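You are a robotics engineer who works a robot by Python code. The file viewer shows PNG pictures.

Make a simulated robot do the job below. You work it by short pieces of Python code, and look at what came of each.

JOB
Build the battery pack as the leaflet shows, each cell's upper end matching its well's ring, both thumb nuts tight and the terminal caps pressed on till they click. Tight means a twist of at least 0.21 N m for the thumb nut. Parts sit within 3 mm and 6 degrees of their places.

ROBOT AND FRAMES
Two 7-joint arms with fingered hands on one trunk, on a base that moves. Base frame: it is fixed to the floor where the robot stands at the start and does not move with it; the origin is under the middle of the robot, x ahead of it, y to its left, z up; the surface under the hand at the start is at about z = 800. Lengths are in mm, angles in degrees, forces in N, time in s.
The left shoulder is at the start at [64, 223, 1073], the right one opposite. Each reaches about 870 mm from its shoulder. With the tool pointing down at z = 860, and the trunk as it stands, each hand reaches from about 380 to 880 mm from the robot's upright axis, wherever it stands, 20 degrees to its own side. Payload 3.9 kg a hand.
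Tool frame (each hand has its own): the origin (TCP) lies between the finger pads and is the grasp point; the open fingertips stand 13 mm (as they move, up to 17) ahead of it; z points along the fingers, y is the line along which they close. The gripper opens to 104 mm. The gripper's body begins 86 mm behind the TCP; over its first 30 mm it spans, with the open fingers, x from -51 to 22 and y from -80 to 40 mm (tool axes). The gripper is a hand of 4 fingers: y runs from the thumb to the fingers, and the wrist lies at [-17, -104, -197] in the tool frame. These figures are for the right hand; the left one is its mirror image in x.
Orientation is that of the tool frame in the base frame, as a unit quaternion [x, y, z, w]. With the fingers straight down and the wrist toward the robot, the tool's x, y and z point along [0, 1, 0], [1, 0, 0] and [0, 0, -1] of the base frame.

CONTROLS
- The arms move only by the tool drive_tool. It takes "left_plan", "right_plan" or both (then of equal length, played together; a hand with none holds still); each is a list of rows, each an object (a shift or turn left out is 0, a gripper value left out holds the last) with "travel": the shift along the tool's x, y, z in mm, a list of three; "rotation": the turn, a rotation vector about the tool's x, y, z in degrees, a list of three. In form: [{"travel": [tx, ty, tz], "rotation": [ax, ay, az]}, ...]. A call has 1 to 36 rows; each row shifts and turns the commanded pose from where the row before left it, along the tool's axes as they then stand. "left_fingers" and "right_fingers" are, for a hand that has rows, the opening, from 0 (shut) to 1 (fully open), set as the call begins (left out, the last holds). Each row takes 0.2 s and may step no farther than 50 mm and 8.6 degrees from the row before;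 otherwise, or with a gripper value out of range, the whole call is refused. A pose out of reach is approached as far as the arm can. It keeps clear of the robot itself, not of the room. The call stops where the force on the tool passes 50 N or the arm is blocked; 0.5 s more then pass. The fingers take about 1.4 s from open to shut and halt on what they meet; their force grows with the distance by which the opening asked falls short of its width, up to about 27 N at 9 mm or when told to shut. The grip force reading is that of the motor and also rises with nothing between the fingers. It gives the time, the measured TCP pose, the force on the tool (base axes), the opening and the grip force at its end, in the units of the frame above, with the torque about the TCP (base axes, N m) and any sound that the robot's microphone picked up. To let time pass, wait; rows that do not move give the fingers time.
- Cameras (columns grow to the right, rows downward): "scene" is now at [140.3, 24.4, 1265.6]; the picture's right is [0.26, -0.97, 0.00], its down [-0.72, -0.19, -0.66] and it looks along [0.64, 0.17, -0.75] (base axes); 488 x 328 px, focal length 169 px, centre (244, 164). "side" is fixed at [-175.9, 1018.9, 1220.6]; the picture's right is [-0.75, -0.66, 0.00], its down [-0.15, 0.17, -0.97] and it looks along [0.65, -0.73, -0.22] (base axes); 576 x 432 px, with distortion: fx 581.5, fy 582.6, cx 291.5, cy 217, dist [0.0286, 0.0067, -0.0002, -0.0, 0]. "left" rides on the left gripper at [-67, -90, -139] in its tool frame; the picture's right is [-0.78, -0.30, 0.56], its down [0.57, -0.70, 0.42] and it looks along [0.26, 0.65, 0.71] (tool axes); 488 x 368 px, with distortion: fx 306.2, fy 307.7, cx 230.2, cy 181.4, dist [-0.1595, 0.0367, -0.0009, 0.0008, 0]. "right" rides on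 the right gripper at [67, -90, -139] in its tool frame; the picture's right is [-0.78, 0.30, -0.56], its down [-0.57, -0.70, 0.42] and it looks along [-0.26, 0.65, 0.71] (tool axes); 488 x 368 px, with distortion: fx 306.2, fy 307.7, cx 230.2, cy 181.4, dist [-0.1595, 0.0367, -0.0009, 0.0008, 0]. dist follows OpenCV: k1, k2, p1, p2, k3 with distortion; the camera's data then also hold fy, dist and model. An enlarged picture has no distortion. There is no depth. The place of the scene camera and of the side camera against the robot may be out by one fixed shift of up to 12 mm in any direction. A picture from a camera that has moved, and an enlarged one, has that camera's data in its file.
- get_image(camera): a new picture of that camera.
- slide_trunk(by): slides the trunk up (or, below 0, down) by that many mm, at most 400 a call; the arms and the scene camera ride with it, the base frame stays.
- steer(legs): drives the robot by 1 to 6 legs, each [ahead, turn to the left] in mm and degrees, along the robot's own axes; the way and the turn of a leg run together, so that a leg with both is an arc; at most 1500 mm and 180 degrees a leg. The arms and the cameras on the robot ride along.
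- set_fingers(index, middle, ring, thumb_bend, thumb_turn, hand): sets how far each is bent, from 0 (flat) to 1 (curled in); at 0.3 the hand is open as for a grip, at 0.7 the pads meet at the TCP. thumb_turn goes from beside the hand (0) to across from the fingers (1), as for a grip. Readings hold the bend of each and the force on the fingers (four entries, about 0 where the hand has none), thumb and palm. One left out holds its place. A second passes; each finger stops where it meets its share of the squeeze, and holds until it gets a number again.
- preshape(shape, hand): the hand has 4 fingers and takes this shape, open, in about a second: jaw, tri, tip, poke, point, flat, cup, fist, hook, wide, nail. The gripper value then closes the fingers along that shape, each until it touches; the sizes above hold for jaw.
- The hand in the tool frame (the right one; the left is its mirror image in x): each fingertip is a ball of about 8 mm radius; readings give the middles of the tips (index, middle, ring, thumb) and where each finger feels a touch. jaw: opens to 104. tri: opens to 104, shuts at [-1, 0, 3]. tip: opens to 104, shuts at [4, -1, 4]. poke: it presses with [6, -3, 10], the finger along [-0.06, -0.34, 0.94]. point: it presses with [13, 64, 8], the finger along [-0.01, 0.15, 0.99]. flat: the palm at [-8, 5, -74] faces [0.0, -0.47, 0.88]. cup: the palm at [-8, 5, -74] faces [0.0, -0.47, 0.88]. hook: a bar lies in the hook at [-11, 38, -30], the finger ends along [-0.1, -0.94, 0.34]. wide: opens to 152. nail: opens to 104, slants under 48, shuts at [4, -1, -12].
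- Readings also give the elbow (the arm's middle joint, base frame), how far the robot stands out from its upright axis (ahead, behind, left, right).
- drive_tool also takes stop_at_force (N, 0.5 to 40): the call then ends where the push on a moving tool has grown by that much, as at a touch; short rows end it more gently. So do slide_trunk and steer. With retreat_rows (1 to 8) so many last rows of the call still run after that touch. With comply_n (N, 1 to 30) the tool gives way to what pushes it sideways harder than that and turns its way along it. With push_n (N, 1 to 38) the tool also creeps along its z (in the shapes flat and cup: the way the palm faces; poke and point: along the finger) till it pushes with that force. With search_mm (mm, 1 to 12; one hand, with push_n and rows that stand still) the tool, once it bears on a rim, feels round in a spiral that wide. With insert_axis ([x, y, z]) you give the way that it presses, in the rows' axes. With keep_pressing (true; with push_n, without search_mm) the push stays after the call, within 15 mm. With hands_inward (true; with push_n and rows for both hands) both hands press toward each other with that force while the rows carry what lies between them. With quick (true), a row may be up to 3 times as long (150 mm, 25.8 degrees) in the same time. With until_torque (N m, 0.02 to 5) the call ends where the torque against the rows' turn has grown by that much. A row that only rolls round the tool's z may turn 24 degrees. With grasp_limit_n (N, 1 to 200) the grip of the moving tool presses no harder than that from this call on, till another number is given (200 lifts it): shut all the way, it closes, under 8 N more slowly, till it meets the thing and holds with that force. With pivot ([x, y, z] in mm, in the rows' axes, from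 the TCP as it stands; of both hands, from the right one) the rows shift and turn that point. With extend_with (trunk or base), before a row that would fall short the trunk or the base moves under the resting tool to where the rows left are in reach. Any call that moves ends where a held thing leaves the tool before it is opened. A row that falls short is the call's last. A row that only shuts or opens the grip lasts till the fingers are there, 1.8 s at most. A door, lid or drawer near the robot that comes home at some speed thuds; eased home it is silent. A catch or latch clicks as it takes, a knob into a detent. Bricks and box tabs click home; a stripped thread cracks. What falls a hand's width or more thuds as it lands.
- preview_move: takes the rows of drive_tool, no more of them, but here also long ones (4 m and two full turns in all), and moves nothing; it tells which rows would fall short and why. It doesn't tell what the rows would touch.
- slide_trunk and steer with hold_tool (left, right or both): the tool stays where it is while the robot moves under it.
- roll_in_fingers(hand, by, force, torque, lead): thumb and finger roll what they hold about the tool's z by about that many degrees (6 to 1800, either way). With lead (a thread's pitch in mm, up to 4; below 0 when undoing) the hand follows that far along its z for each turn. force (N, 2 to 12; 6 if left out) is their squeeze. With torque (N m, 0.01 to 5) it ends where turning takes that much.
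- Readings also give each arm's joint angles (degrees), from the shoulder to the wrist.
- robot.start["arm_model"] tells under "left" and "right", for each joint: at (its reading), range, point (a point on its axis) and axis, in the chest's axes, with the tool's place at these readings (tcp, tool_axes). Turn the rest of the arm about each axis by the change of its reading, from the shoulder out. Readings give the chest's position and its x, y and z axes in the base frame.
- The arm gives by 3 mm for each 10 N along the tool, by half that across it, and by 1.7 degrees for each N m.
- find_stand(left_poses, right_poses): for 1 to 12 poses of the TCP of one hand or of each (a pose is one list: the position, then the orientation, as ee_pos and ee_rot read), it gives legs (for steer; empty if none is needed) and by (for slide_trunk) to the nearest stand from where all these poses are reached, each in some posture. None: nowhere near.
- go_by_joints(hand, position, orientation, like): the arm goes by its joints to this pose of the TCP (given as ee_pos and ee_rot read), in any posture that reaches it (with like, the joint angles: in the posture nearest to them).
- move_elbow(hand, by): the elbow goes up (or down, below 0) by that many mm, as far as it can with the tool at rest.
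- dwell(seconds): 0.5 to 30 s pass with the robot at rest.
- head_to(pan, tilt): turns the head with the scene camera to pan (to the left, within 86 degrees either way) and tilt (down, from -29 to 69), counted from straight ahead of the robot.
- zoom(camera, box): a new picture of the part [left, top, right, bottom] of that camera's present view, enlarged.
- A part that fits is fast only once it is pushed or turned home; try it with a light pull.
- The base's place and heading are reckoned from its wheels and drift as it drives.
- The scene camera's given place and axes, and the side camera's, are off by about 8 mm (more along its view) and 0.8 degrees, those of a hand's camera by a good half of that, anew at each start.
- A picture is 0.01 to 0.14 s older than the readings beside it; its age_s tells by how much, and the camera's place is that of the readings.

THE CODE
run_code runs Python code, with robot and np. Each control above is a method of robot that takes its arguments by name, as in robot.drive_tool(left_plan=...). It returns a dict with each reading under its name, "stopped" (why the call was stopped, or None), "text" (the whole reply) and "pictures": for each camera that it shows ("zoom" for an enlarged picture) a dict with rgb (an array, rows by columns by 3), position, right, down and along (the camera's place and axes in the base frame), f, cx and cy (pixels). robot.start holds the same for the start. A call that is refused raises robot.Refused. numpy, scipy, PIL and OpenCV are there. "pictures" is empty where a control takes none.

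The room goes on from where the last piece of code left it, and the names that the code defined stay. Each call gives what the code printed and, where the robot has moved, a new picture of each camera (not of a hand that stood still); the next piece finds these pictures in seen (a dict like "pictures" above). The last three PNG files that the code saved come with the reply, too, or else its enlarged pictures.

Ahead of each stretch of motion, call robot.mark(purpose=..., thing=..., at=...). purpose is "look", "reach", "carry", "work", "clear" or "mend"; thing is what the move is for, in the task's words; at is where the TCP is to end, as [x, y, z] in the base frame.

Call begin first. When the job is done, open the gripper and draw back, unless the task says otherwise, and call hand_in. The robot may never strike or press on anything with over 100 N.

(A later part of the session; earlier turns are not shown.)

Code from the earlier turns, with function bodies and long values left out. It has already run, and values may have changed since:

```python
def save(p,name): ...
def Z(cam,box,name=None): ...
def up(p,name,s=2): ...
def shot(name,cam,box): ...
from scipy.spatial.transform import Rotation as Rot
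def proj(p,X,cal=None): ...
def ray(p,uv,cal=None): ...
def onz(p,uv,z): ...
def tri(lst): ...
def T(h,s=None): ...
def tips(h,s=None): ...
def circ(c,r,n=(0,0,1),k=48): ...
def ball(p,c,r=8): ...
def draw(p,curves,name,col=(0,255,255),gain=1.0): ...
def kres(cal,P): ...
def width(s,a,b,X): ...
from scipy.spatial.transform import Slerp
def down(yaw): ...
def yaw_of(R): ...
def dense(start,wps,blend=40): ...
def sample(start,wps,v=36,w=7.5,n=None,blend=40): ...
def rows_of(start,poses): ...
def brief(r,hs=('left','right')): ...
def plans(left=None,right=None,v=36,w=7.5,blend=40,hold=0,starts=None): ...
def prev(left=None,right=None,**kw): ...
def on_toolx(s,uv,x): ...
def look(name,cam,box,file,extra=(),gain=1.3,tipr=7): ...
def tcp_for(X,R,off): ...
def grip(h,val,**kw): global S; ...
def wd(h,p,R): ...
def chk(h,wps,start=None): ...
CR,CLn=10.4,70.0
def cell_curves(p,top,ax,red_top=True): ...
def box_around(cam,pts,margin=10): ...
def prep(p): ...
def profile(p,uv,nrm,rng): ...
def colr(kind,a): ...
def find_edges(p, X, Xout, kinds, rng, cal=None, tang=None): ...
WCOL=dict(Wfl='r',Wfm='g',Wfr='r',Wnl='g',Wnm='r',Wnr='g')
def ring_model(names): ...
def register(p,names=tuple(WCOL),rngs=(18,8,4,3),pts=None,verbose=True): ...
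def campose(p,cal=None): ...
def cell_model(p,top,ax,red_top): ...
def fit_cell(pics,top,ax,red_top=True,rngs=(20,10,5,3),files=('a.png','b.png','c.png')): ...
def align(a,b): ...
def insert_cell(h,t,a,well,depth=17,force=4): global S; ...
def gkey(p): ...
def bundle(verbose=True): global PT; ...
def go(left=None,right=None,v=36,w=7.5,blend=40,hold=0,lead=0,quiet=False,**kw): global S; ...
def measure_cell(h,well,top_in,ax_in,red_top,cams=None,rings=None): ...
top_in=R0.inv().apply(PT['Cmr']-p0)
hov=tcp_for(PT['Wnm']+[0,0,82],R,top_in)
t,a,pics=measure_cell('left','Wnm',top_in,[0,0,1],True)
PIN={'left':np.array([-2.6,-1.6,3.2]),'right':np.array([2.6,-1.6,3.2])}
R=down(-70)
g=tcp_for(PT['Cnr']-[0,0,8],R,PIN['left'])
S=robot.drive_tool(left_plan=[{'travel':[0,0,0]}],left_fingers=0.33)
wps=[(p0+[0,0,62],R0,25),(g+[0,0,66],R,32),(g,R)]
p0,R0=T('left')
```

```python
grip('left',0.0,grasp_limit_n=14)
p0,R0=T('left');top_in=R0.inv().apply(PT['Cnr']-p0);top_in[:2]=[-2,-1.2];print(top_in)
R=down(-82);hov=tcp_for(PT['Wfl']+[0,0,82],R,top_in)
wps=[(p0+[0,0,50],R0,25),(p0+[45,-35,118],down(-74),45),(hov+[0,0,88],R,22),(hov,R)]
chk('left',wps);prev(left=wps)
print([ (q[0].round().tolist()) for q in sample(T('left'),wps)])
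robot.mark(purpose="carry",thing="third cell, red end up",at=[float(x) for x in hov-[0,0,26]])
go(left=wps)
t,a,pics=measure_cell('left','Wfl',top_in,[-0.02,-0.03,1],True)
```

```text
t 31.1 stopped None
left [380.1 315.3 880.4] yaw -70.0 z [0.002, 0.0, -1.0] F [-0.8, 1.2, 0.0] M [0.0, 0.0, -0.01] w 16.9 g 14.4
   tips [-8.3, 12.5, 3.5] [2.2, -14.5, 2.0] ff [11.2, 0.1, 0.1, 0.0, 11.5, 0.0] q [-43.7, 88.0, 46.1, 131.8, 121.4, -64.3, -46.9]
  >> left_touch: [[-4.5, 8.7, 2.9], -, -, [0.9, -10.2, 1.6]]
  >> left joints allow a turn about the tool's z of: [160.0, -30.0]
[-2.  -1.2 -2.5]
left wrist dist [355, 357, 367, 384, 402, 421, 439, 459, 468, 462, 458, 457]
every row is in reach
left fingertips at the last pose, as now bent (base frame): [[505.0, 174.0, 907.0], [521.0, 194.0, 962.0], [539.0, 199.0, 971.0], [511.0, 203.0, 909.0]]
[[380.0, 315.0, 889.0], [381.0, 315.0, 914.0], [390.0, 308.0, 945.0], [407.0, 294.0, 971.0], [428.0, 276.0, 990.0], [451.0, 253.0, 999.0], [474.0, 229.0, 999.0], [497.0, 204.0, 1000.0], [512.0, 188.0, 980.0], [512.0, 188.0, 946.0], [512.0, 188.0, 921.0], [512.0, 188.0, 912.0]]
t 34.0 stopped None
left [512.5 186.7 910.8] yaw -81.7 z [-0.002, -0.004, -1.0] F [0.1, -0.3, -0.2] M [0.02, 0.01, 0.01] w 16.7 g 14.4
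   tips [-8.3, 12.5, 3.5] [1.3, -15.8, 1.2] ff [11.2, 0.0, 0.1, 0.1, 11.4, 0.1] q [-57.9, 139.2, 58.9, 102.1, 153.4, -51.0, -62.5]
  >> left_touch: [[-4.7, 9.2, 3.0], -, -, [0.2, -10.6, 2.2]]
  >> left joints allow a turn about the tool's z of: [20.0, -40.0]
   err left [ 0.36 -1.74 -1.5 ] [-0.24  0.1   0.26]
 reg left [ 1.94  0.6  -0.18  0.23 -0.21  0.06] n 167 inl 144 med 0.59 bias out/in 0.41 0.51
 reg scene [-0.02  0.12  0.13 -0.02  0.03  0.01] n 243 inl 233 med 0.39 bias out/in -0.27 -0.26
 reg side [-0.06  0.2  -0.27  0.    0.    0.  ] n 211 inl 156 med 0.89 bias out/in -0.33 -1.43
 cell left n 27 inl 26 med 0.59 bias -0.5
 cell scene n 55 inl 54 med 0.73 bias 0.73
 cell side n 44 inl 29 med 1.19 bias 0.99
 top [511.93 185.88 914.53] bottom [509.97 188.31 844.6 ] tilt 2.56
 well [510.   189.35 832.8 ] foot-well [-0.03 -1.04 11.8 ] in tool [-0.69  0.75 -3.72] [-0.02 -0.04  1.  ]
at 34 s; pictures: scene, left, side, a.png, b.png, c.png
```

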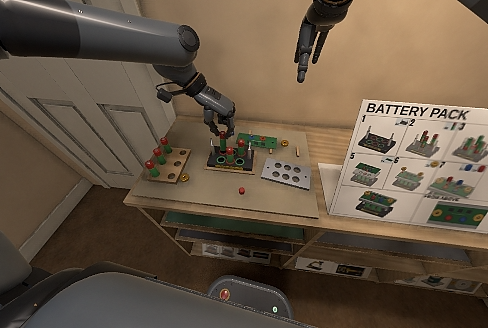

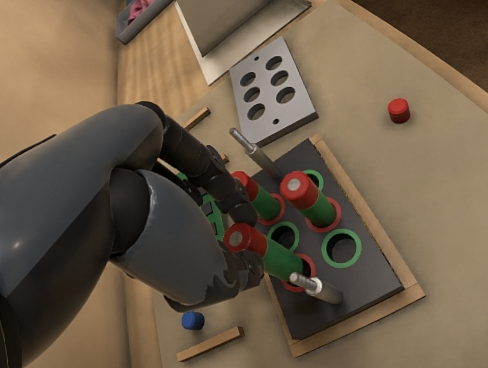

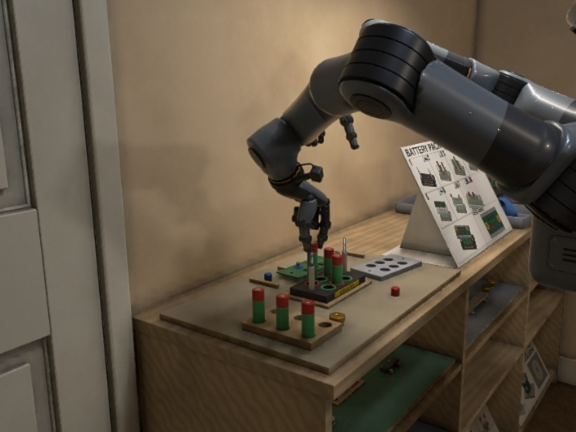

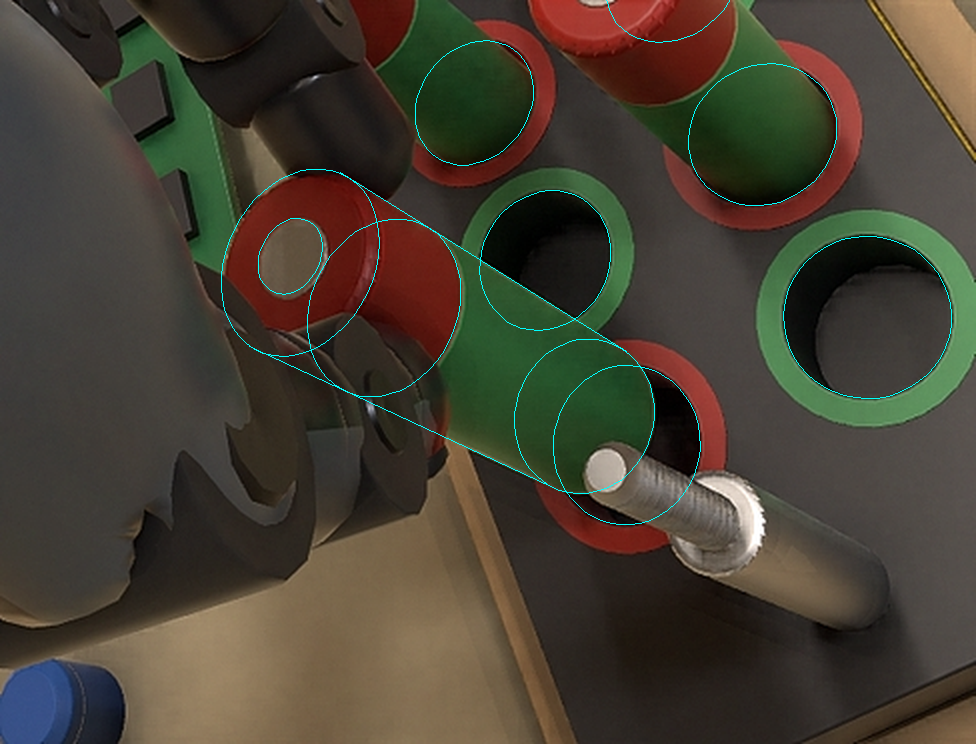

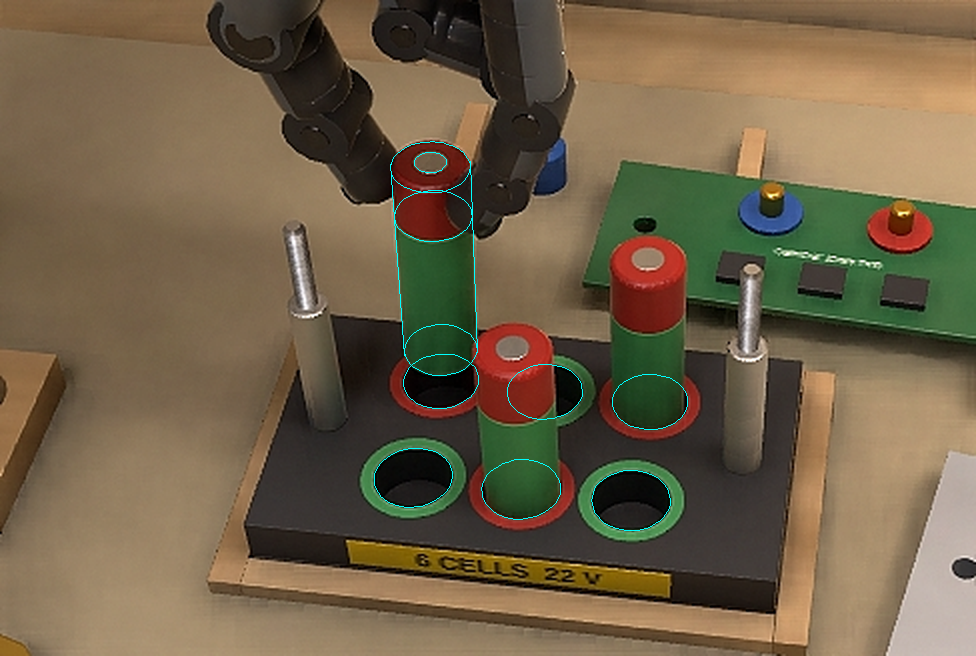

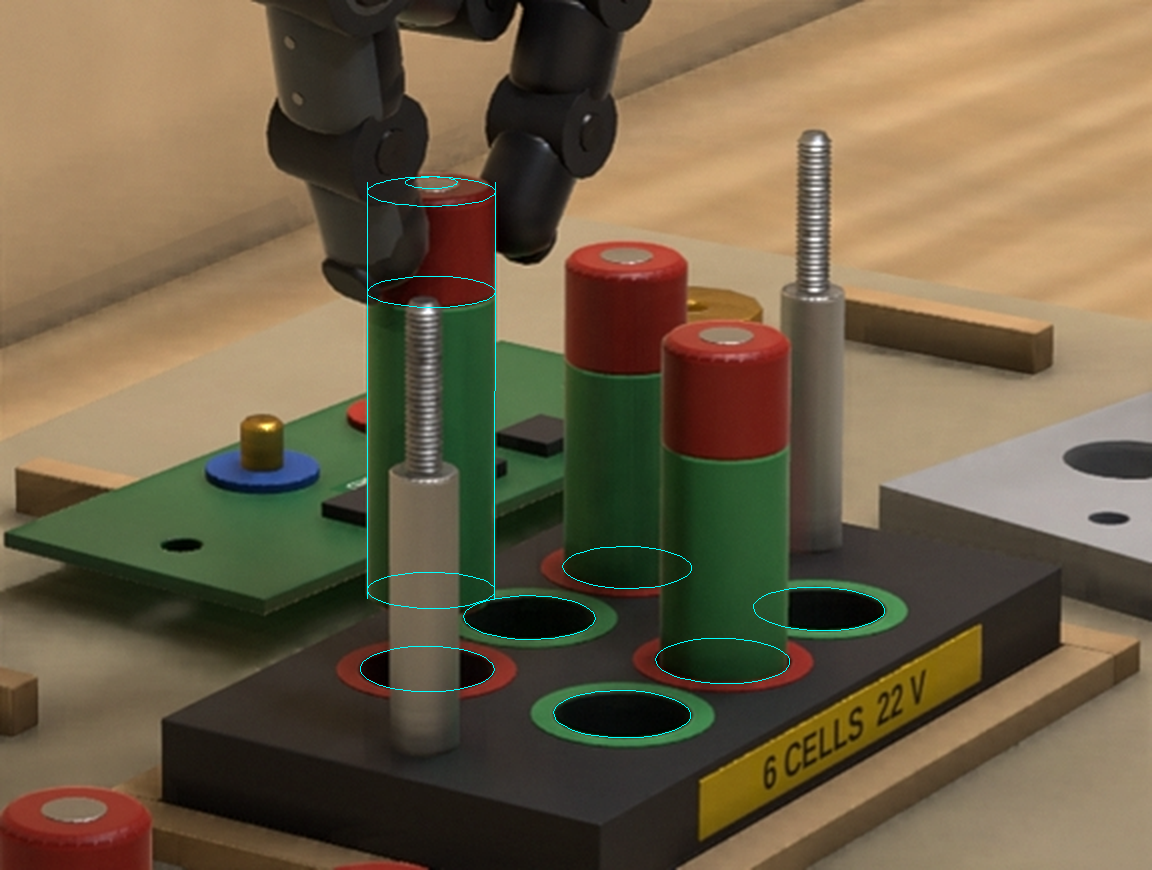

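```python
off=insert_cell('left',t,a,'Wfl',depth=15)
look('m1','scene',[195,120,276,180],'a.png');
```

```text
t 35.8 stopped stopped in row 6 (left hand): the force on the tool changed by as much as was asked; the commanded pose now lies on the row's line, as far along as the tool got
left [508.5 190.4 900. ] yaw -81.9 z [0.023, -0.034, -0.999] F [-0.3, -0.7, 0.0] M [-0.03, 0.01, 0.0] w 16.3 g 14.1
   tips [-8.4, 14.0, 3.8] [0.3, -16.5, 1.7] ff [11.9, 0.0, 0.0, 0.0, 12.0, 0.0] q [-59.7, 137.1, 58.9, 103.7, 153.8, -48.4, -65.5]
  >> left_touch: [[-6.1, 9.1, 3.7], -, -, [0.0, -11.2, 3.5]]
  >> left joints allow a turn about the tool's z of: [20.0, -40.0]
  >> stopped in row 6 (left hand): the force on the tool changed by as much as was asked; the commanded pose now lies on the row's line, as far along as the tool got
foot at [-2.42  0.66  0.93]
m1 {'Bfl': (526, 140), 'Bfr': (942, 196), 'BhL': (547, 199), 'BhR': (896, 248), 'Bnl': (490, 253), 'Bnr': (930, 315), 'Hfl': (240, 283), 'Hfr': (694, 327), 'Hnl': (173, 478), 'Hnr': (670, 531), 'P1': (954, 496), 'P4': (931, 593), 'Pfl': (832, 410), 'PhL': (846, 520), 'Pnl': (767, 617), 'SLs': (233, 274), 'SLt': (220, 202), 'SRs': (643, 314), 'SRt': (647, 242), 'Tb': (666, 167), 'Tr': (787, 183), 'Wfl': (358, 345), 'Wfm': (454, 355), 'Wfr': (553, 365), 'Wnl': (332, 435), 'Wnm': (432, 446), 'Wnr': (535, 457), 'capB': (450, 123)}
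at 36 s; pictures: scene, left, side, a.png
```

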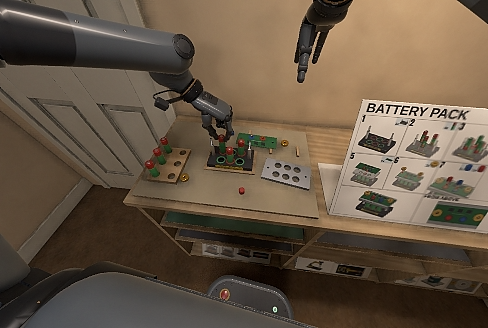

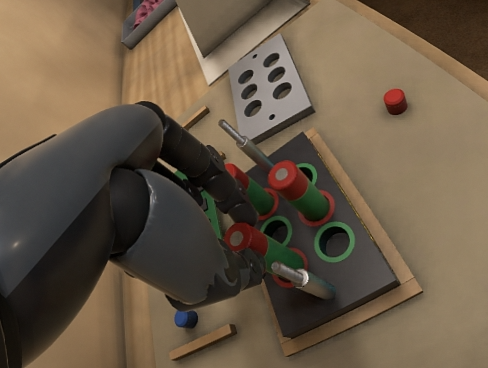

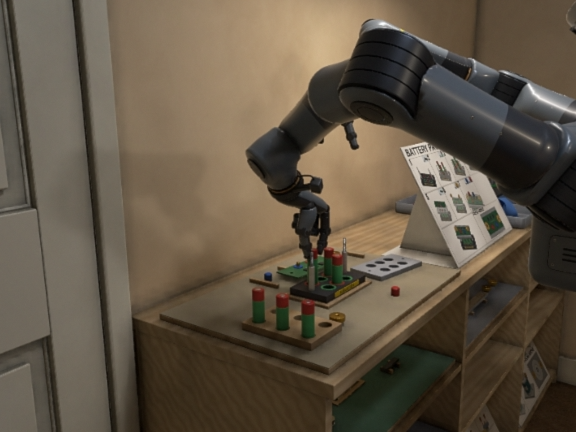

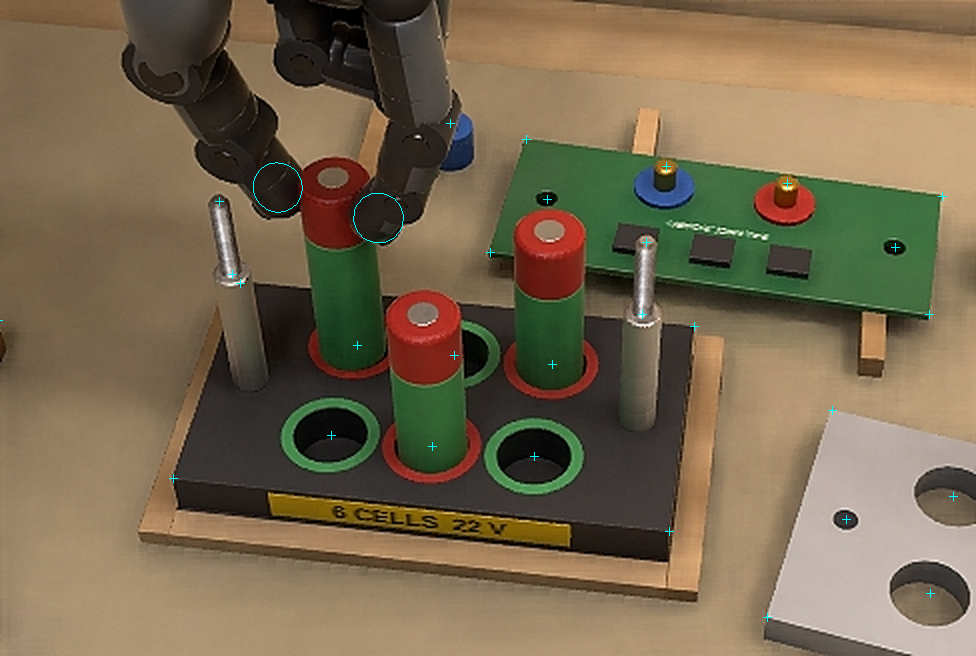

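```python
p0,R0=T('left');
t,a,pics=measure_cell('left','Wfl',[-0.7,0.7,-3.7],[-0.02,-0.04,1],True)
```

```text
reg left [ 2.29  0.76  0.48  0.14 -0.26  0.17] n 163 inl 141 med 0.59 bias out/in 0.3 0.52
 reg scene [-0.06  0.12  0.18 -0.01  0.04  0.04] n 240 inl 224 med 0.38 bias out/in -0.23 -0.16
 reg side [-0.13  0.11 -0.33  0.    0.01  0.02] n 197 inl 150 med 0.8 bias out/in -0.34 -1.38
 cell left n 29 inl 29 med 0.58 bias -0.47
 cell scene n 55 inl 55 med 0.62 bias 0.62
 cell side n 27 inl 22 med 1.25 bias 0.55
 top [508.84 190.   902.64] bottom [507.91 189.66 832.65] tilt 0.81
 well [510.   189.35 832.8 ] foot-well [-2.08  0.31 -0.15] in tool [ 0.33  0.54 -2.62] [-0.03 -0.03  1.  ]
at 36 s; pictures: a.png, b.png, c.png
```

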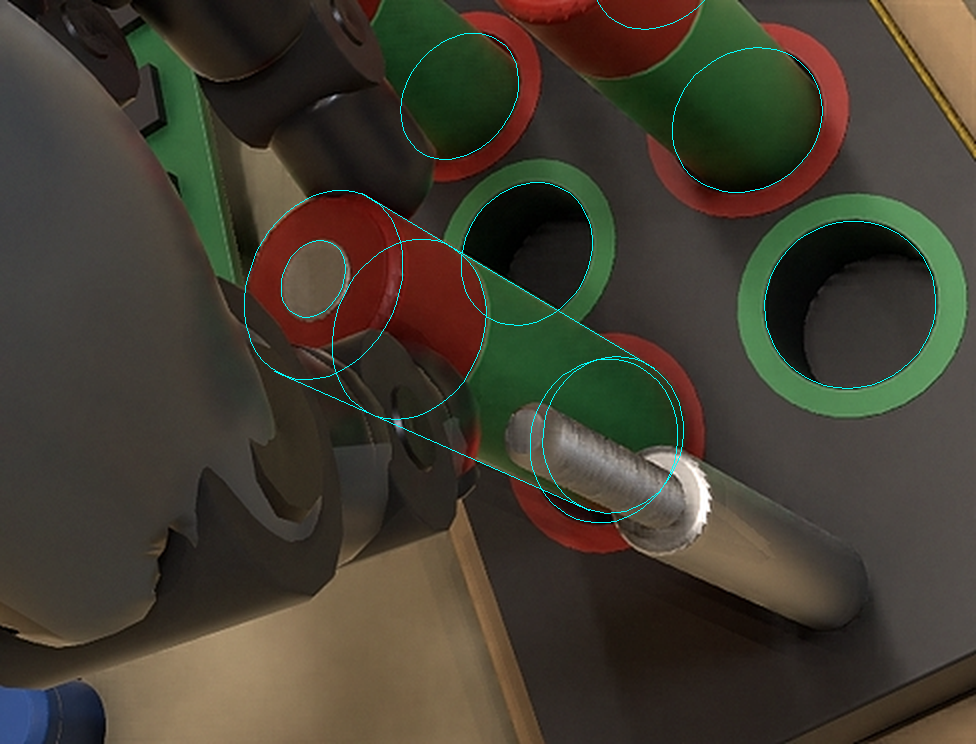

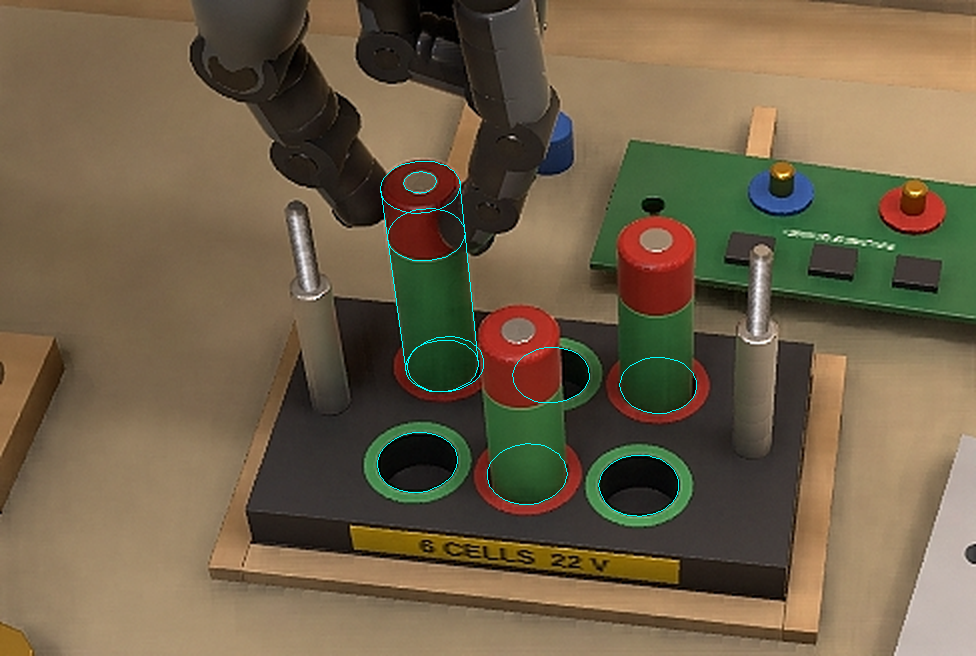

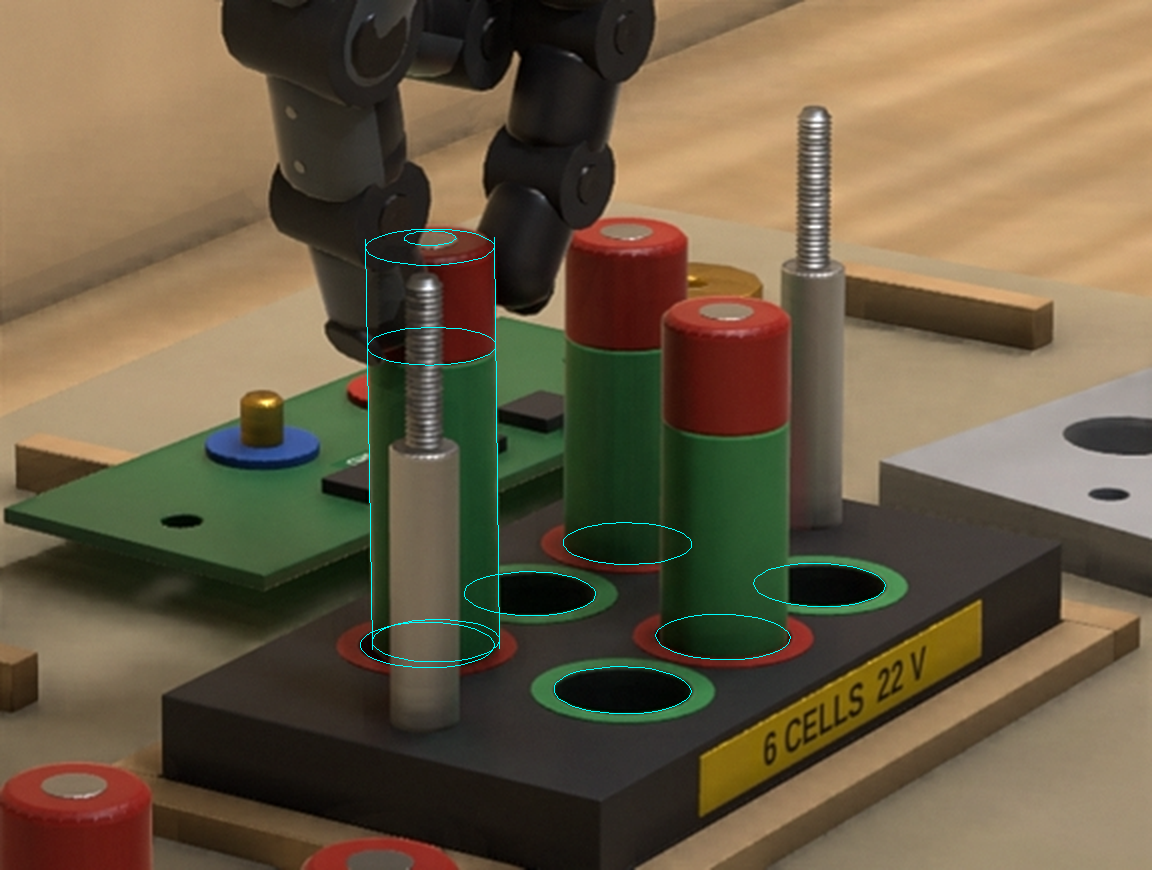

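```python
def nudge(h,d,dR=None,n=2,pivot=None,**kw):
    global S
    p0,R0=T(h);R=R0 if dR is None else dR*R0;poses=[]
    for f in np.arange(1,n+1)/n:
        Rf=Slerp([0,1],Rot.concatenate([R0,R]))(f)
        pv=np.zeros(3) if pivot is None else np.array(pivot)
        poses.append((p0+R0.apply(pv)+np.array(d)*f-Rf.apply(pv),Rf))
    S=robot.drive_tool(**{h+'_plan':rows_of((p0,R0),poses)},**kw);return S
p0,R0=T('left');off=R0.inv().apply(t+CLn*a-p0)
def foot(h,off): p,R=T(h);return p+R.apply(off)
robot.mark(purpose="mend",thing="third cell on the well's rim",at=[float(x) for x in p0+[2,0,-15]])
nudge('left',[2.1,-0.3,1.5]);print(foot('left',off)-PT['Wfl'])
e=foot('left',off)-PT['Wfl']
if np.linalg.norm(e[:2])<0.7:
    nudge('left',[0,0,-19],n=6,stop_at_force=4);brief(S,['left']);print(foot('left',off)-PT['Wfl'])
```

```text
[0.52 1.51 0.15]
at 37 s; pictures: scene, side
```

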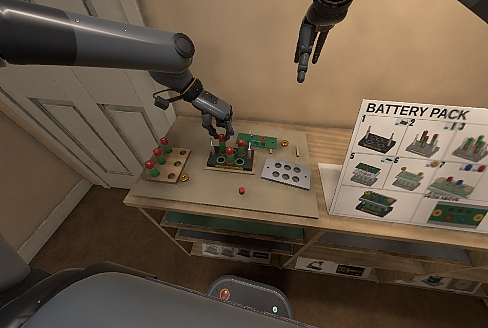

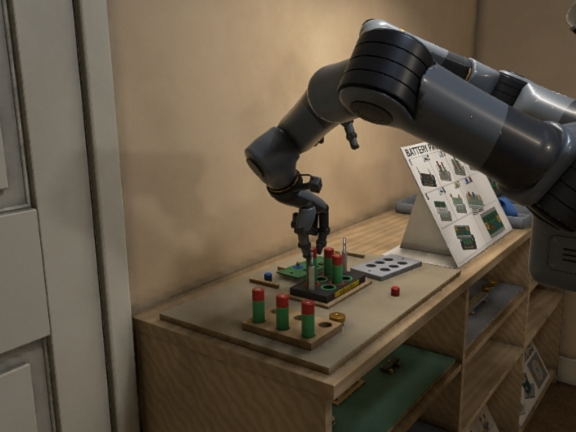

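```python
brief(S,['left'])
t,a,pics=measure_cell('left','Wfl',[0,0.6,-2.7],[-0.03,-0.03,1],True)
```

```text
t 36.5 stopped None
left [511.1 191.6 900.3] yaw -81.9 z [0.023, -0.034, -0.999] F [-0.4, -0.1, -1.2] M [0.01, 0.01, -0.01] w 16.3 g 13.4
   tips [-8.4, 14.0, 3.8] [0.3, -16.5, 1.7] ff [11.7, 0.1, 0.1, 0.0, 11.9, 0.0] q [-59.8, 137.4, 59.1, 103.1, 154.0, -48.7, -65.6]
  >> left_touch: [[-6.6, 9.3, 3.1], -, -, [-0.5, -9.7, 3.0]]
  >> left joints allow a turn about the tool's z of: [20.0, -40.0]
 reg left [ 2.77  0.66 -0.25  0.23 -0.29  0.02] n 165 inl 139 med 0.6 bias out/in 0.47 0.47
 reg scene [-0.03  0.1   0.25 -0.02  0.04  0.01] n 240 inl 224 med 0.34 bias out/in -0.24 -0.2
 reg side [-0.08  0.1  -0.16  0.    0.01  0.01] n 200 inl 150 med 0.89 bias out/in -0.4 -1.41
 cell left n 30 inl 29 med 0.82 bias -0.26
 cell scene n 55 inl 55 med 0.72 bias 0.72
 cell side n 28 inl 22 med 0.49 bias 0.28
 top [510.6  190.77 903.62] bottom [510.05 190.43 833.62] tilt 0.52
 well [510.   189.35 832.8 ] foot-well [0.05 1.08 0.82] in tool [-0.56  0.88 -3.29] [-0.03 -0.03  1.  ]
at 37 s; pictures: a.png, b.png, c.png
```

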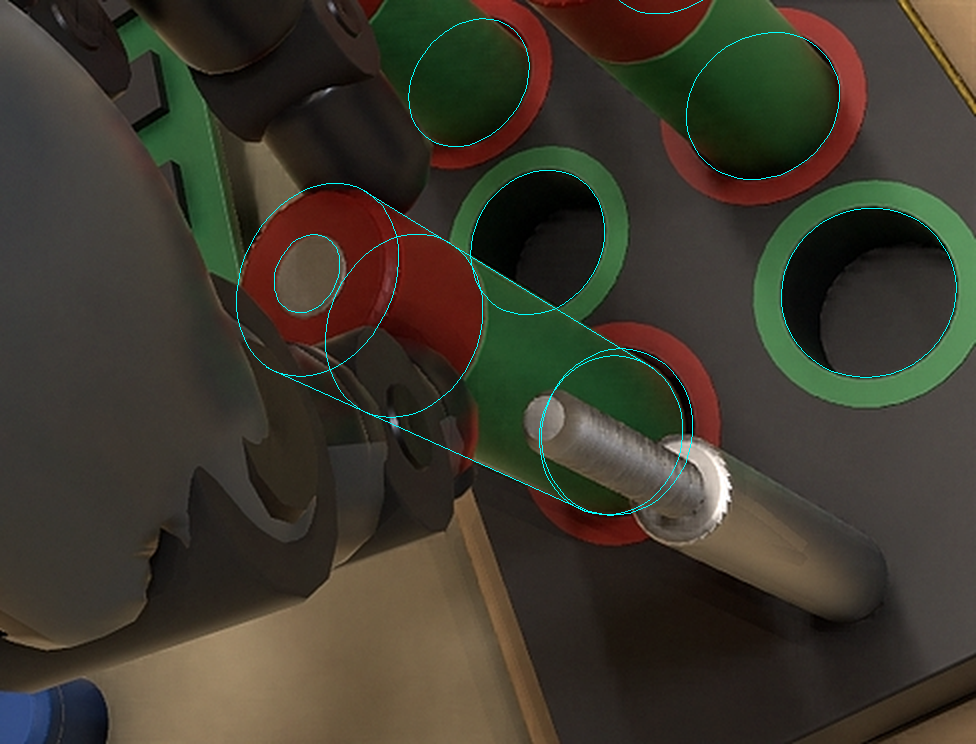

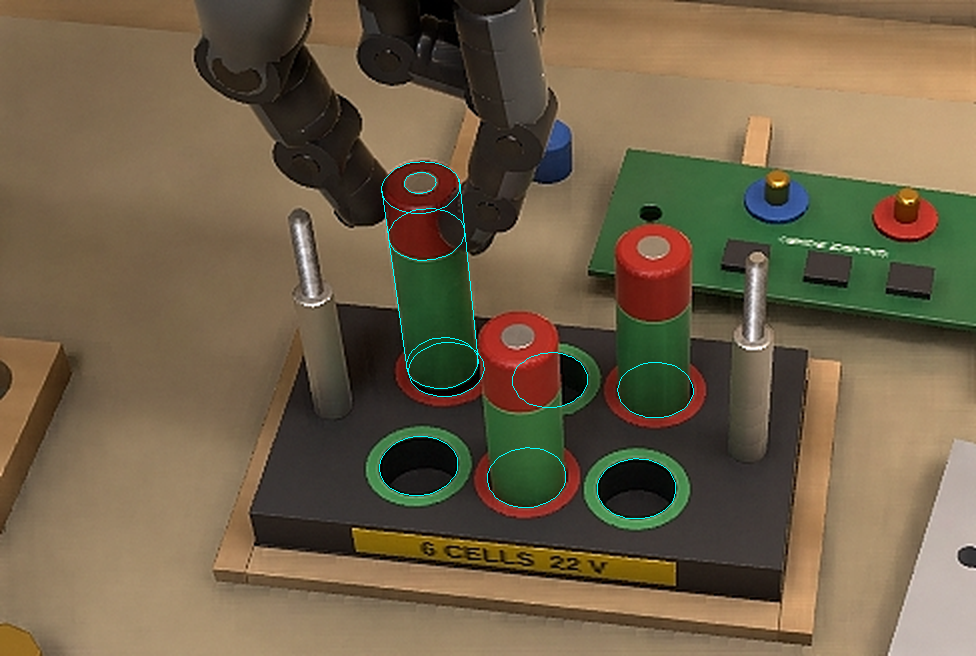

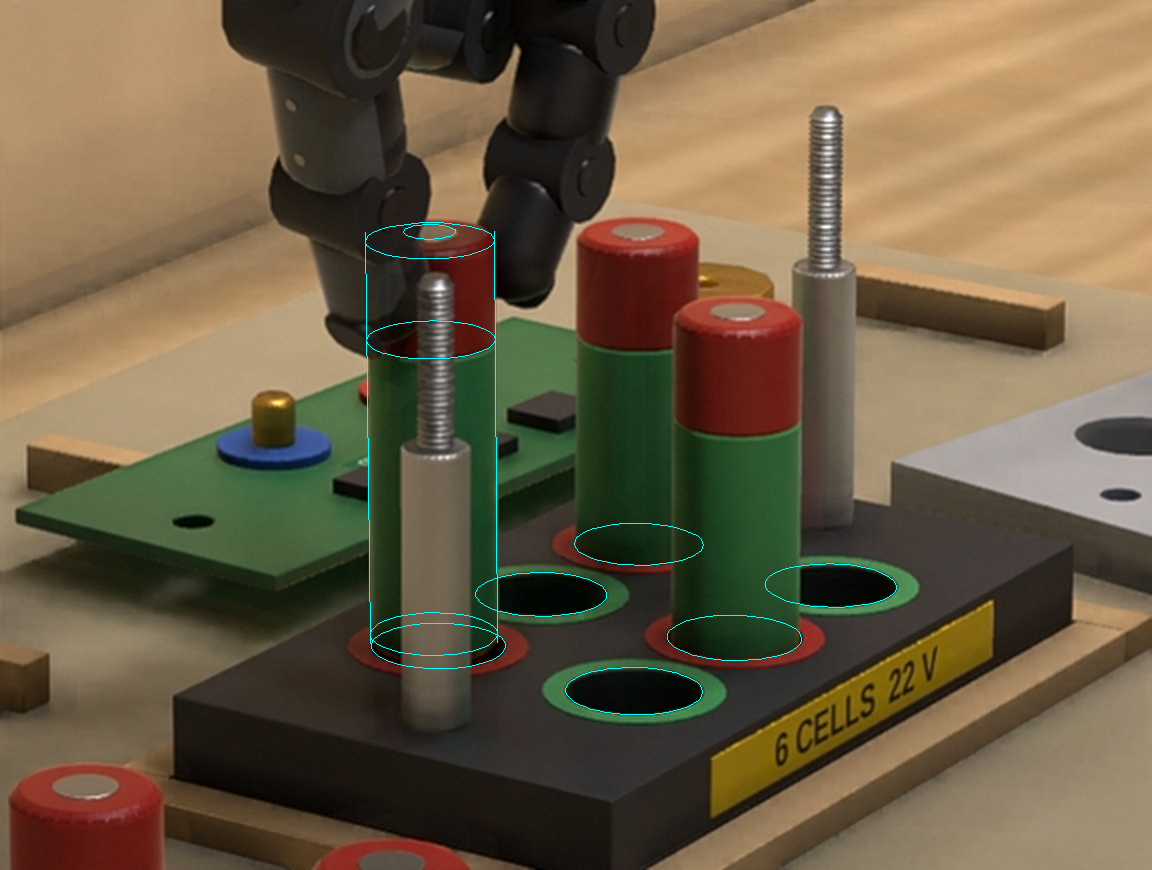

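```python
def steps(h,ds,**kw):
    global S
    p0,R0=T(h)
    S=robot.drive_tool(**{h+'_plan':[{'travel':[float(x) for x in R0.inv().apply(d)]} for d in ds]},**kw);brief(S,[h]);return S
p0,R0=T('left');off=R0.inv().apply(t+CLn*a-p0)
robot.mark(purpose="carry",thing="third cell, red end up",at=[float(x) for x in p0+[0,-1,-15]])
steps('left',[[0,-1,0],[0,0,-1.5]]+[[0,0,-3.4]]*5,stop_at_force=4);print(foot('left',off)-PT['Wfl'])
```

```text
t 38.7 stopped stopped in row 7 (left hand): the force on the tool changed by as much as was asked; the commanded pose now lies on the row's line, as far along as the tool got
left [510.2 190.6 884.4] yaw -81.9 z [0.023, -0.034, -0.999] F [-0.2, 0.3, 1.1] M [0.05, -0.01, 0.03] w 16.3 g 13.7
   tips [-8.4, 14.0, 3.8] [0.3, -16.5, 1.7] ff [11.9, 0.0, 0.0, 0.1, 12.0, 0.0] q [-61.6, 138.1, 58.9, 103.2, 154.0, -46.9, -66.8]
  >> left_touch: [[-6.0, 9.8, 3.8], -, -, [0.8, -9.6, 3.2]]
  >> left joints allow a turn about the tool's z of: [20.0, -40.0]
  >> stopped in row 7 (left hand): the force on the tool changed by as much as was asked; the commanded pose now lies on the row's line, as far along as the tool got
[ -0.85   0.08 -15.08]
at 39 s; pictures: scene, left, side
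```

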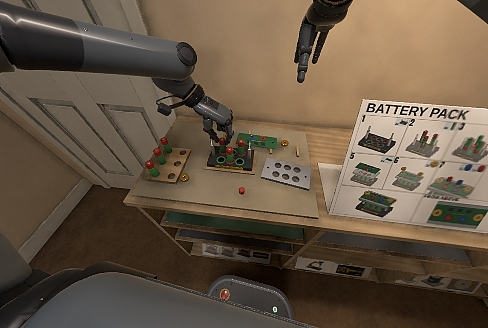

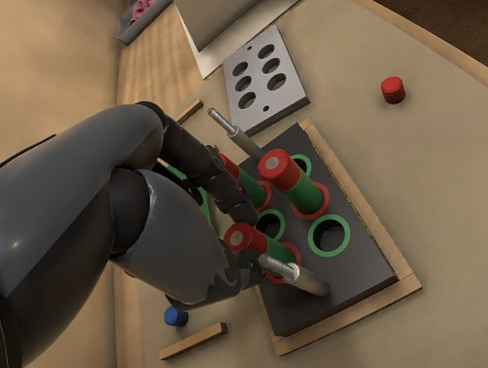

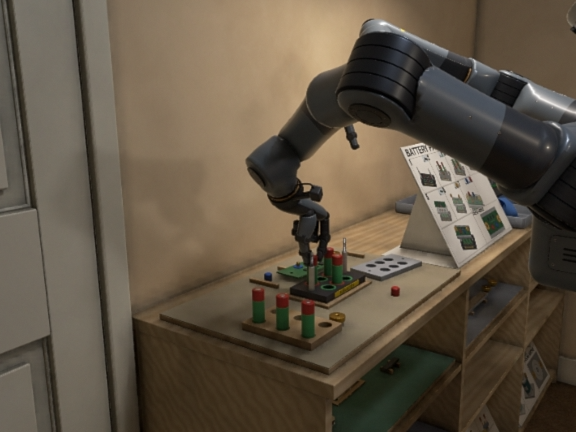

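```python
def frame(y,z):
    z=np.array(z,float);z/=np.linalg.norm(z);y=np.array(y,float);y-=z*(y@z);y/=np.linalg.norm(y)
    return Rot.from_matrix(np.array([np.cross(y,z),y,z]).T)
def pv(left=None,right=None):
    d={}
    for h,x in (('left',left),('right',right)):
        if x: d[h+'_plan']=rows_of(T(h),[(np.array(w[0],float),w[1]) for w in x])
    try: print(robot.preview_move(**d)['text'])
    except robot.Refused as e: print('refused',e)
def HL(phi): return frame([np.cos(np.radians(phi)),0,np.sin(np.radians(phi))],[0,-1,0])
def HR(phi): return frame([np.cos(np.radians(phi)),0,np.sin(np.radians(phi))],[0,1,0])
p0,R0=T('left');R=down(-30);g=tcp_for(PT['Cfl']-[0,0,11],R,PIN['left'])
HC=np.array([520,200,1030.])
for phi in (0,25,45):
    pv(left=[(p0+[0,0,60],R0),(g+[0,0,60],R),(g,R),(g+[0,0,70],R),(HC+[0,27,0],HL(phi))])
for phi in (0,25,-25):
    print(phi)
    pv(right=[(HC+[0,-60,0],HR(phi)),(HC+[0,-27,0],HR(phi)),(PT['Wfm']+[0,0,150],down(27)),(PT['Wfm']+[0,0,52],down(27))])
    pv(right=[(HC+[0,-60,0],HR(phi)),(HC+[0,-27,0],HR(phi)),(PT['Wnl']+[0,0,150],down(-43)),(PT['Wnl']+[0,0,52],down(-43))])
ps=robot.get_image(camera='scene')['pictures']['scene'];ps['cam']='scene'
print('leaflet foot',onz(ps,(660,428),808),onz(ps,(636,328),808))
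pd=shot('t','side',[380,120,520,280]);up(pd,'a.png')
```

```text
every row is in reach
left fingertips at the last pose, as now bent (base frame): [[534.0, 223.0, 1039.0], [517.0, 284.0, 1020.0], [516.0, 291.0, 1001.0], [504.0, 225.0, 1031.0]]
every row is in reach
left fingertips at the last pose, as now bent (base frame): [[529.0, 223.0, 1044.0], [522.0, 284.0, 1020.0], [529.0, 291.0, 1002.0], [505.0, 225.0, 1024.0]]
every row is in reach
left fingertips at the last pose, as now bent (base frame): [[524.0, 223.0, 1047.0], [526.0, 284.0, 1021.0], [538.0, 291.0, 1007.0], [509.0, 225.0, 1020.0]]
0
every row is in reach
right fingertips at the last pose, as now bent (base frame): [[561.0, 196.0, 882.0], [572.0, 176.0, 881.0], [582.0, 154.0, 885.0], [460.0, 131.0, 884.0]]
right hand would fall short: row 3, 4 (row 3: the arm would meet the other arm; short by 13.0 mm and 18.0 degrees; another posture of the arm reaches the last pose; with extend_with the robot looks for a place from which the rows are in reach)
right fingertips at the last pose, as now bent (base frame): [[524.0, 154.0, 882.0], [509.0, 136.0, 881.0], [492.0, 120.0, 885.0], [429.0, 226.0, 884.0]]
25
every row is in reach
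right fingertips at the last pose, as now bent (base frame): [[561.0, 196.0, 882.0], [572.0, 176.0, 881.0], [582.0, 154.0, 885.0], [460.0, 131.0, 884.0]]
right hand would fall short: row 3, 4 (row 3: the arm would meet the other arm; short by 12.0 mm and 19.0 degrees; another posture of the arm reaches the last pose; with extend_with the robot looks for a place from which the rows are in reach)
right fingertips at the last pose, as now bent (base frame): [[524.0, 154.0, 882.0], [509.0, 136.0, 881.0], [492.0, 120.0, 885.0], [429.0, 226.0, 884.0]]
-25
every row is in reach
right fingertips at the last pose, as now bent (base frame): [[561.0, 196.0, 882.0], [572.0, 176.0, 881.0], [582.0, 154.0, 885.0], [460.0, 131.0, 884.0]]
right hand would fall short: row 3, 4 (row 3: the arm would meet the other arm; short by 13.0 mm and 16.0 degrees; another posture of the arm reaches the last pose; with extend_with the robot looks for a place from which the rows are in reach)
right fingertips at the last pose, as now bent (base frame): [[524.0, 154.0, 882.0], [509.0, 136.0, 881.0], [492.0, 120.0, 885.0], [429.0, 226.0, 884.0]]
leaflet foot [ 373.73 -160.31  808.  ] [ 552.83 -135.71  808.  ]
at 39 s; pictures: scene, side, a.png
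```

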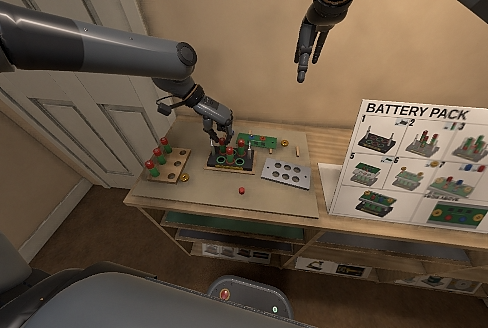

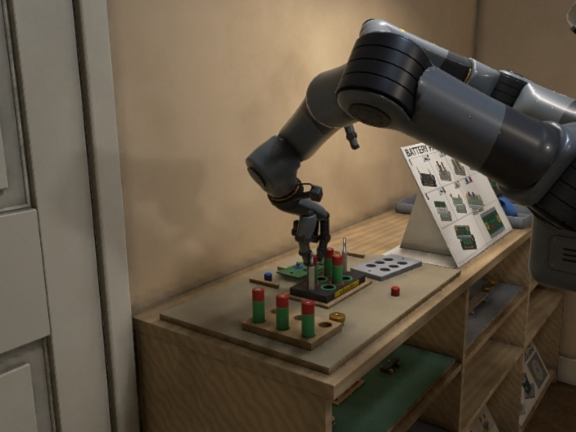

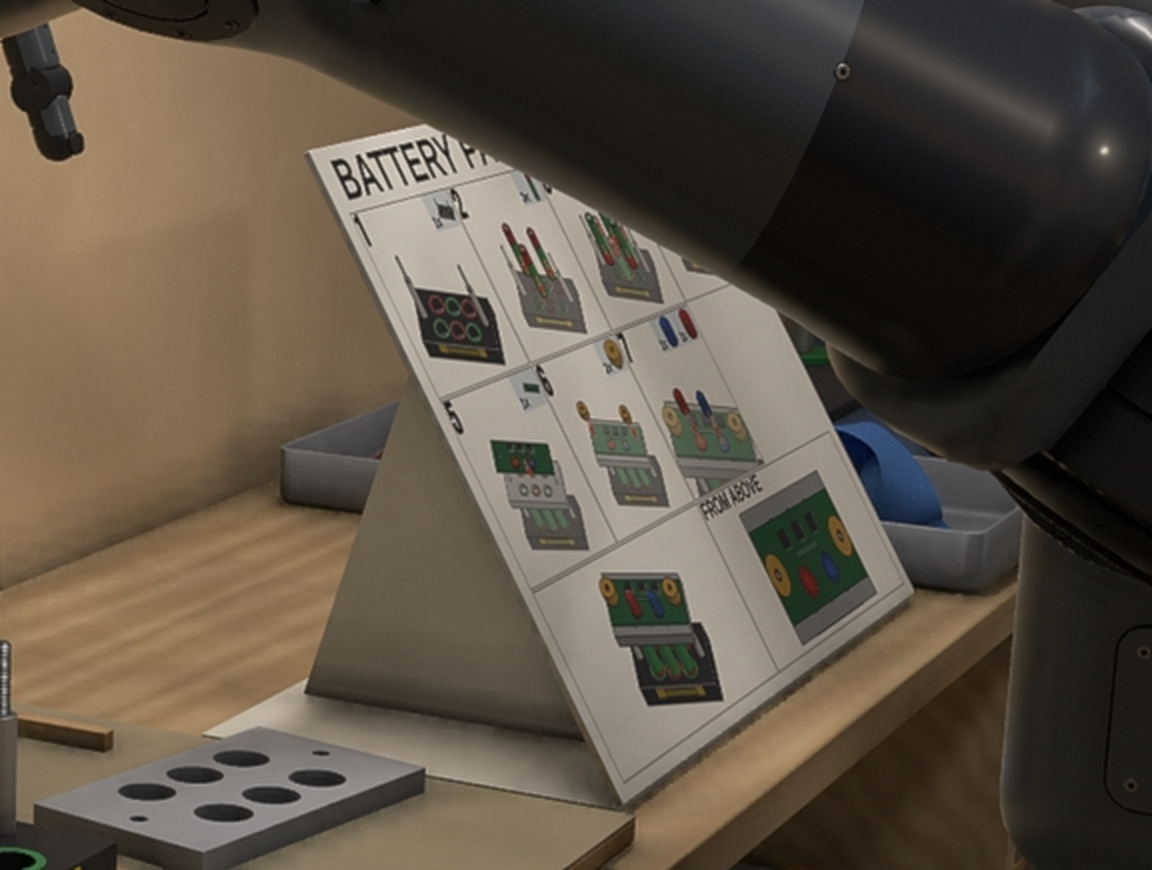

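```python
print('leaflet top',tri([(ps,(728,198)),(pd,(307,152))]))
p0,R0=T('left');R=down(-30);g=tcp_for(PT['Cfl']-[0,0,12],R,PIN['left'])
robot.mark(purpose="clear",thing="third cell",at=[float(x) for x in p0+[0,0,55]])
S=robot.drive_tool(left_plan=[{'travel':[0,0,0]}],left_fingers=0.33)
wps=[(p0+[0,0,58],R0,22),(g+[0,0,68],R,30),(g,R)]
chk('left',wps)
robot.mark(purpose="reach",thing="fourth cell",at=[float(x) for x in g])
go(left=wps)
look('l7','left',[150,150,390,330],'a.png',extra=[circ(PT['Cfl'],10.4)]);
p0,R0=T('left');print(R0.inv().apply(PT['Cfl']-p0))
```

```text
leaflet top [ 524.28 -144.27 1064.98]
left wrist dist [451, 452, 451, 439, 429, 420, 413, 408, 403, 396, 397, 395, 395]
t 43.3 stopped None
left [474.6 376.3 876.4] yaw -30.3 z [0.01, -0.001, -1.0] F [-1.1, -0.9, 0.8] M [-0.02, 0.01, 0.01] w 35.9 g 0.1
   tips [-9.8, 24.4, 4.0] [-0.4, -25.8, 3.4] ff [0.0, 0.0, 0.0, 0.0, 0.1, 0.0] q [-47.0, 97.3, 41.3, 124.0, 100.1, -43.6, -6.3]
  >> left joints allow a turn about the tool's z of: [110.0, -160.0]
   err left [ 0.34 -0.9   2.3 ] [-0.07 -0.57 -0.25]
l7 {'Cfl': (341, 347), 'Cfr': (489, 50), 'Cml': (643, 501), 'Cmr': (810, 122), 'Rfl': (385, 500), 'Rfr': (586, 76)}
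[-1.97 -2.27 -6.53]
at 43 s; pictures: scene, left, side, a.png
```

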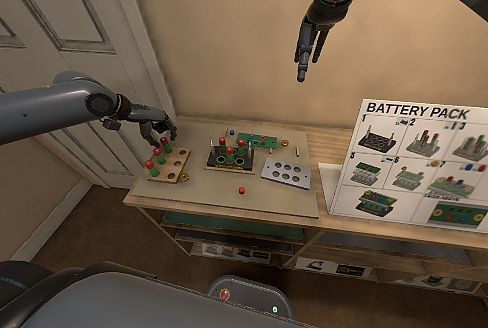

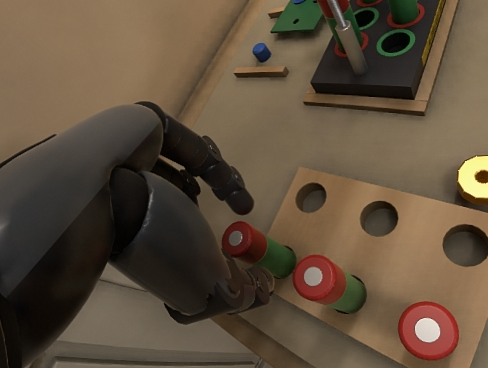

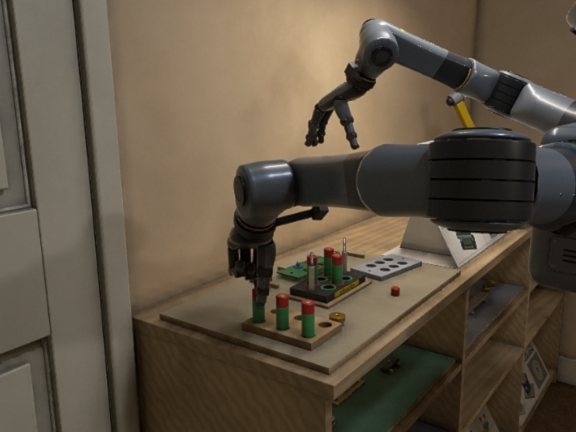

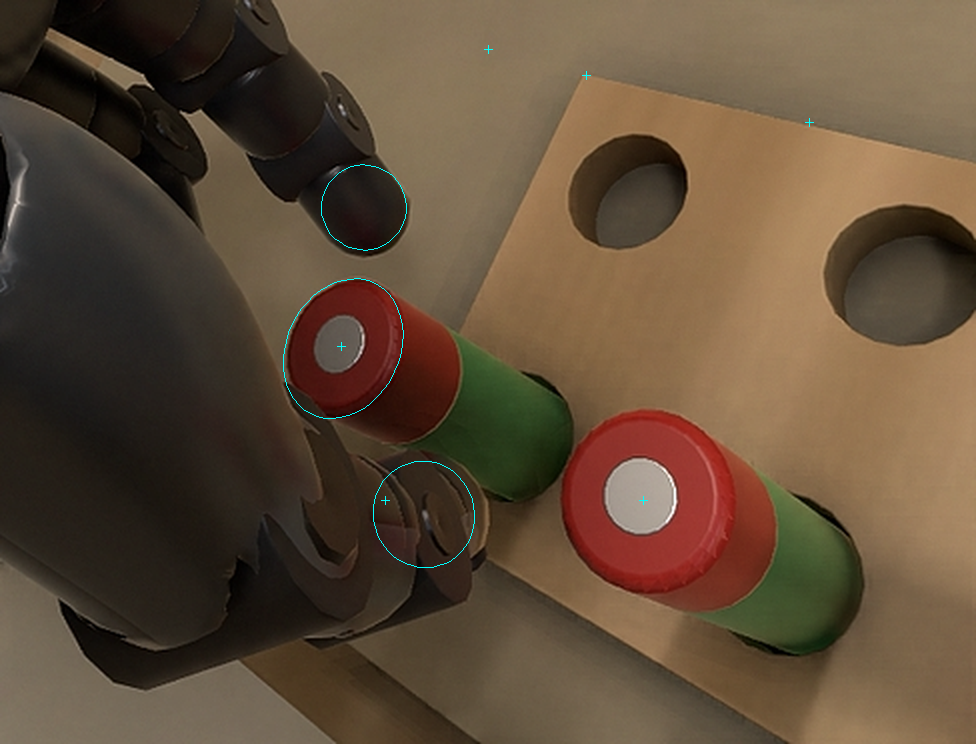

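```python
grip('left',0.0,grasp_limit_n=16)
p0,R0=T('left');top_in=R0.inv().apply(PT['Cfl']-p0);top_in[:2]=[-2,-1.2];print(top_in)
HC=np.array([500,215,1030.]);PHI=20
RL_=HL(PHI);RR_=HR(PHI)
hl=tcp_for(HC+[0,35,0],RL_,top_in)
hr=tcp_for(HC+[0,-35-30,0],RR_,PIN['right'])
robot.mark(purpose="reach",thing="fourth cell's green end",at=[float(x) for x in hr])
S=robot.preshape(shape='tip',hand='right')
Rm=Slerp([0,1],Rot.concatenate([R0,RL_]))
wl=[(p0+[0,0,45],R0,20),(p0+[10,-35,125],Rm(.4),50),(hl,RL_)]
wr=[(hr+[20,-45,10],Slerp([0,1],Rot.concatenate([T('right')[1],RR_]))(.8),40),(hr,RR_)]
pl=plans(wl,wr);print(len(pl['left_plan']),robot.preview_move(**pl)['text'])
chk('left',wl);chk('right',wr)
```

```text
t 45.0 stopped None
left [474.9 376.4 876.1] yaw -30.3 z [0.01, -0.001, -1.0] F [-0.8, -0.6, 0.0] M [0.03, 0.04, -0.02] w 17.3 g 15.9
   tips [-8.8, 12.6, 3.0] [1.5, -17.6, 2.5] ff [13.0, 0.1, 0.0, 0.1, 13.1, 0.0] q [-47.0, 97.3, 41.2, 123.9, 100.1, -43.5, -6.3]
  >> left_touch: [[-5.8, 8.3, 2.6], -, -, [1.5, -10.4, 1.7]]
  >> left joints allow a turn about the tool's z of: [110.0, -160.0]
[-2.   -1.2  -6.83]
16 every row is in reach
left fingertips at the last pose, as now bent (base frame): [[511.0, 241.0, 1039.0], [504.0, 301.0, 1016.0], [508.0, 308.0, 997.0], [487.0, 242.0, 1019.0]]
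right fingertips at the last pose, as now bent (base frame): [[553.0, 149.0, 1060.0], [503.0, 105.0, 1017.0], [506.0, 95.0, 998.0], [446.0, 147.0, 1008.0]]
left wrist dist [396, 397, 406, 418, 429, 437, 442, 445, 446, 445, 442, 437, 432, 426, 421, 419]
right wrist dist [525, 511, 491, 471, 452, 434, 418, 403, 392, 384, 382, 381, 387, 395, 399]
at 46 s; pictures: scene, right, left, side
```

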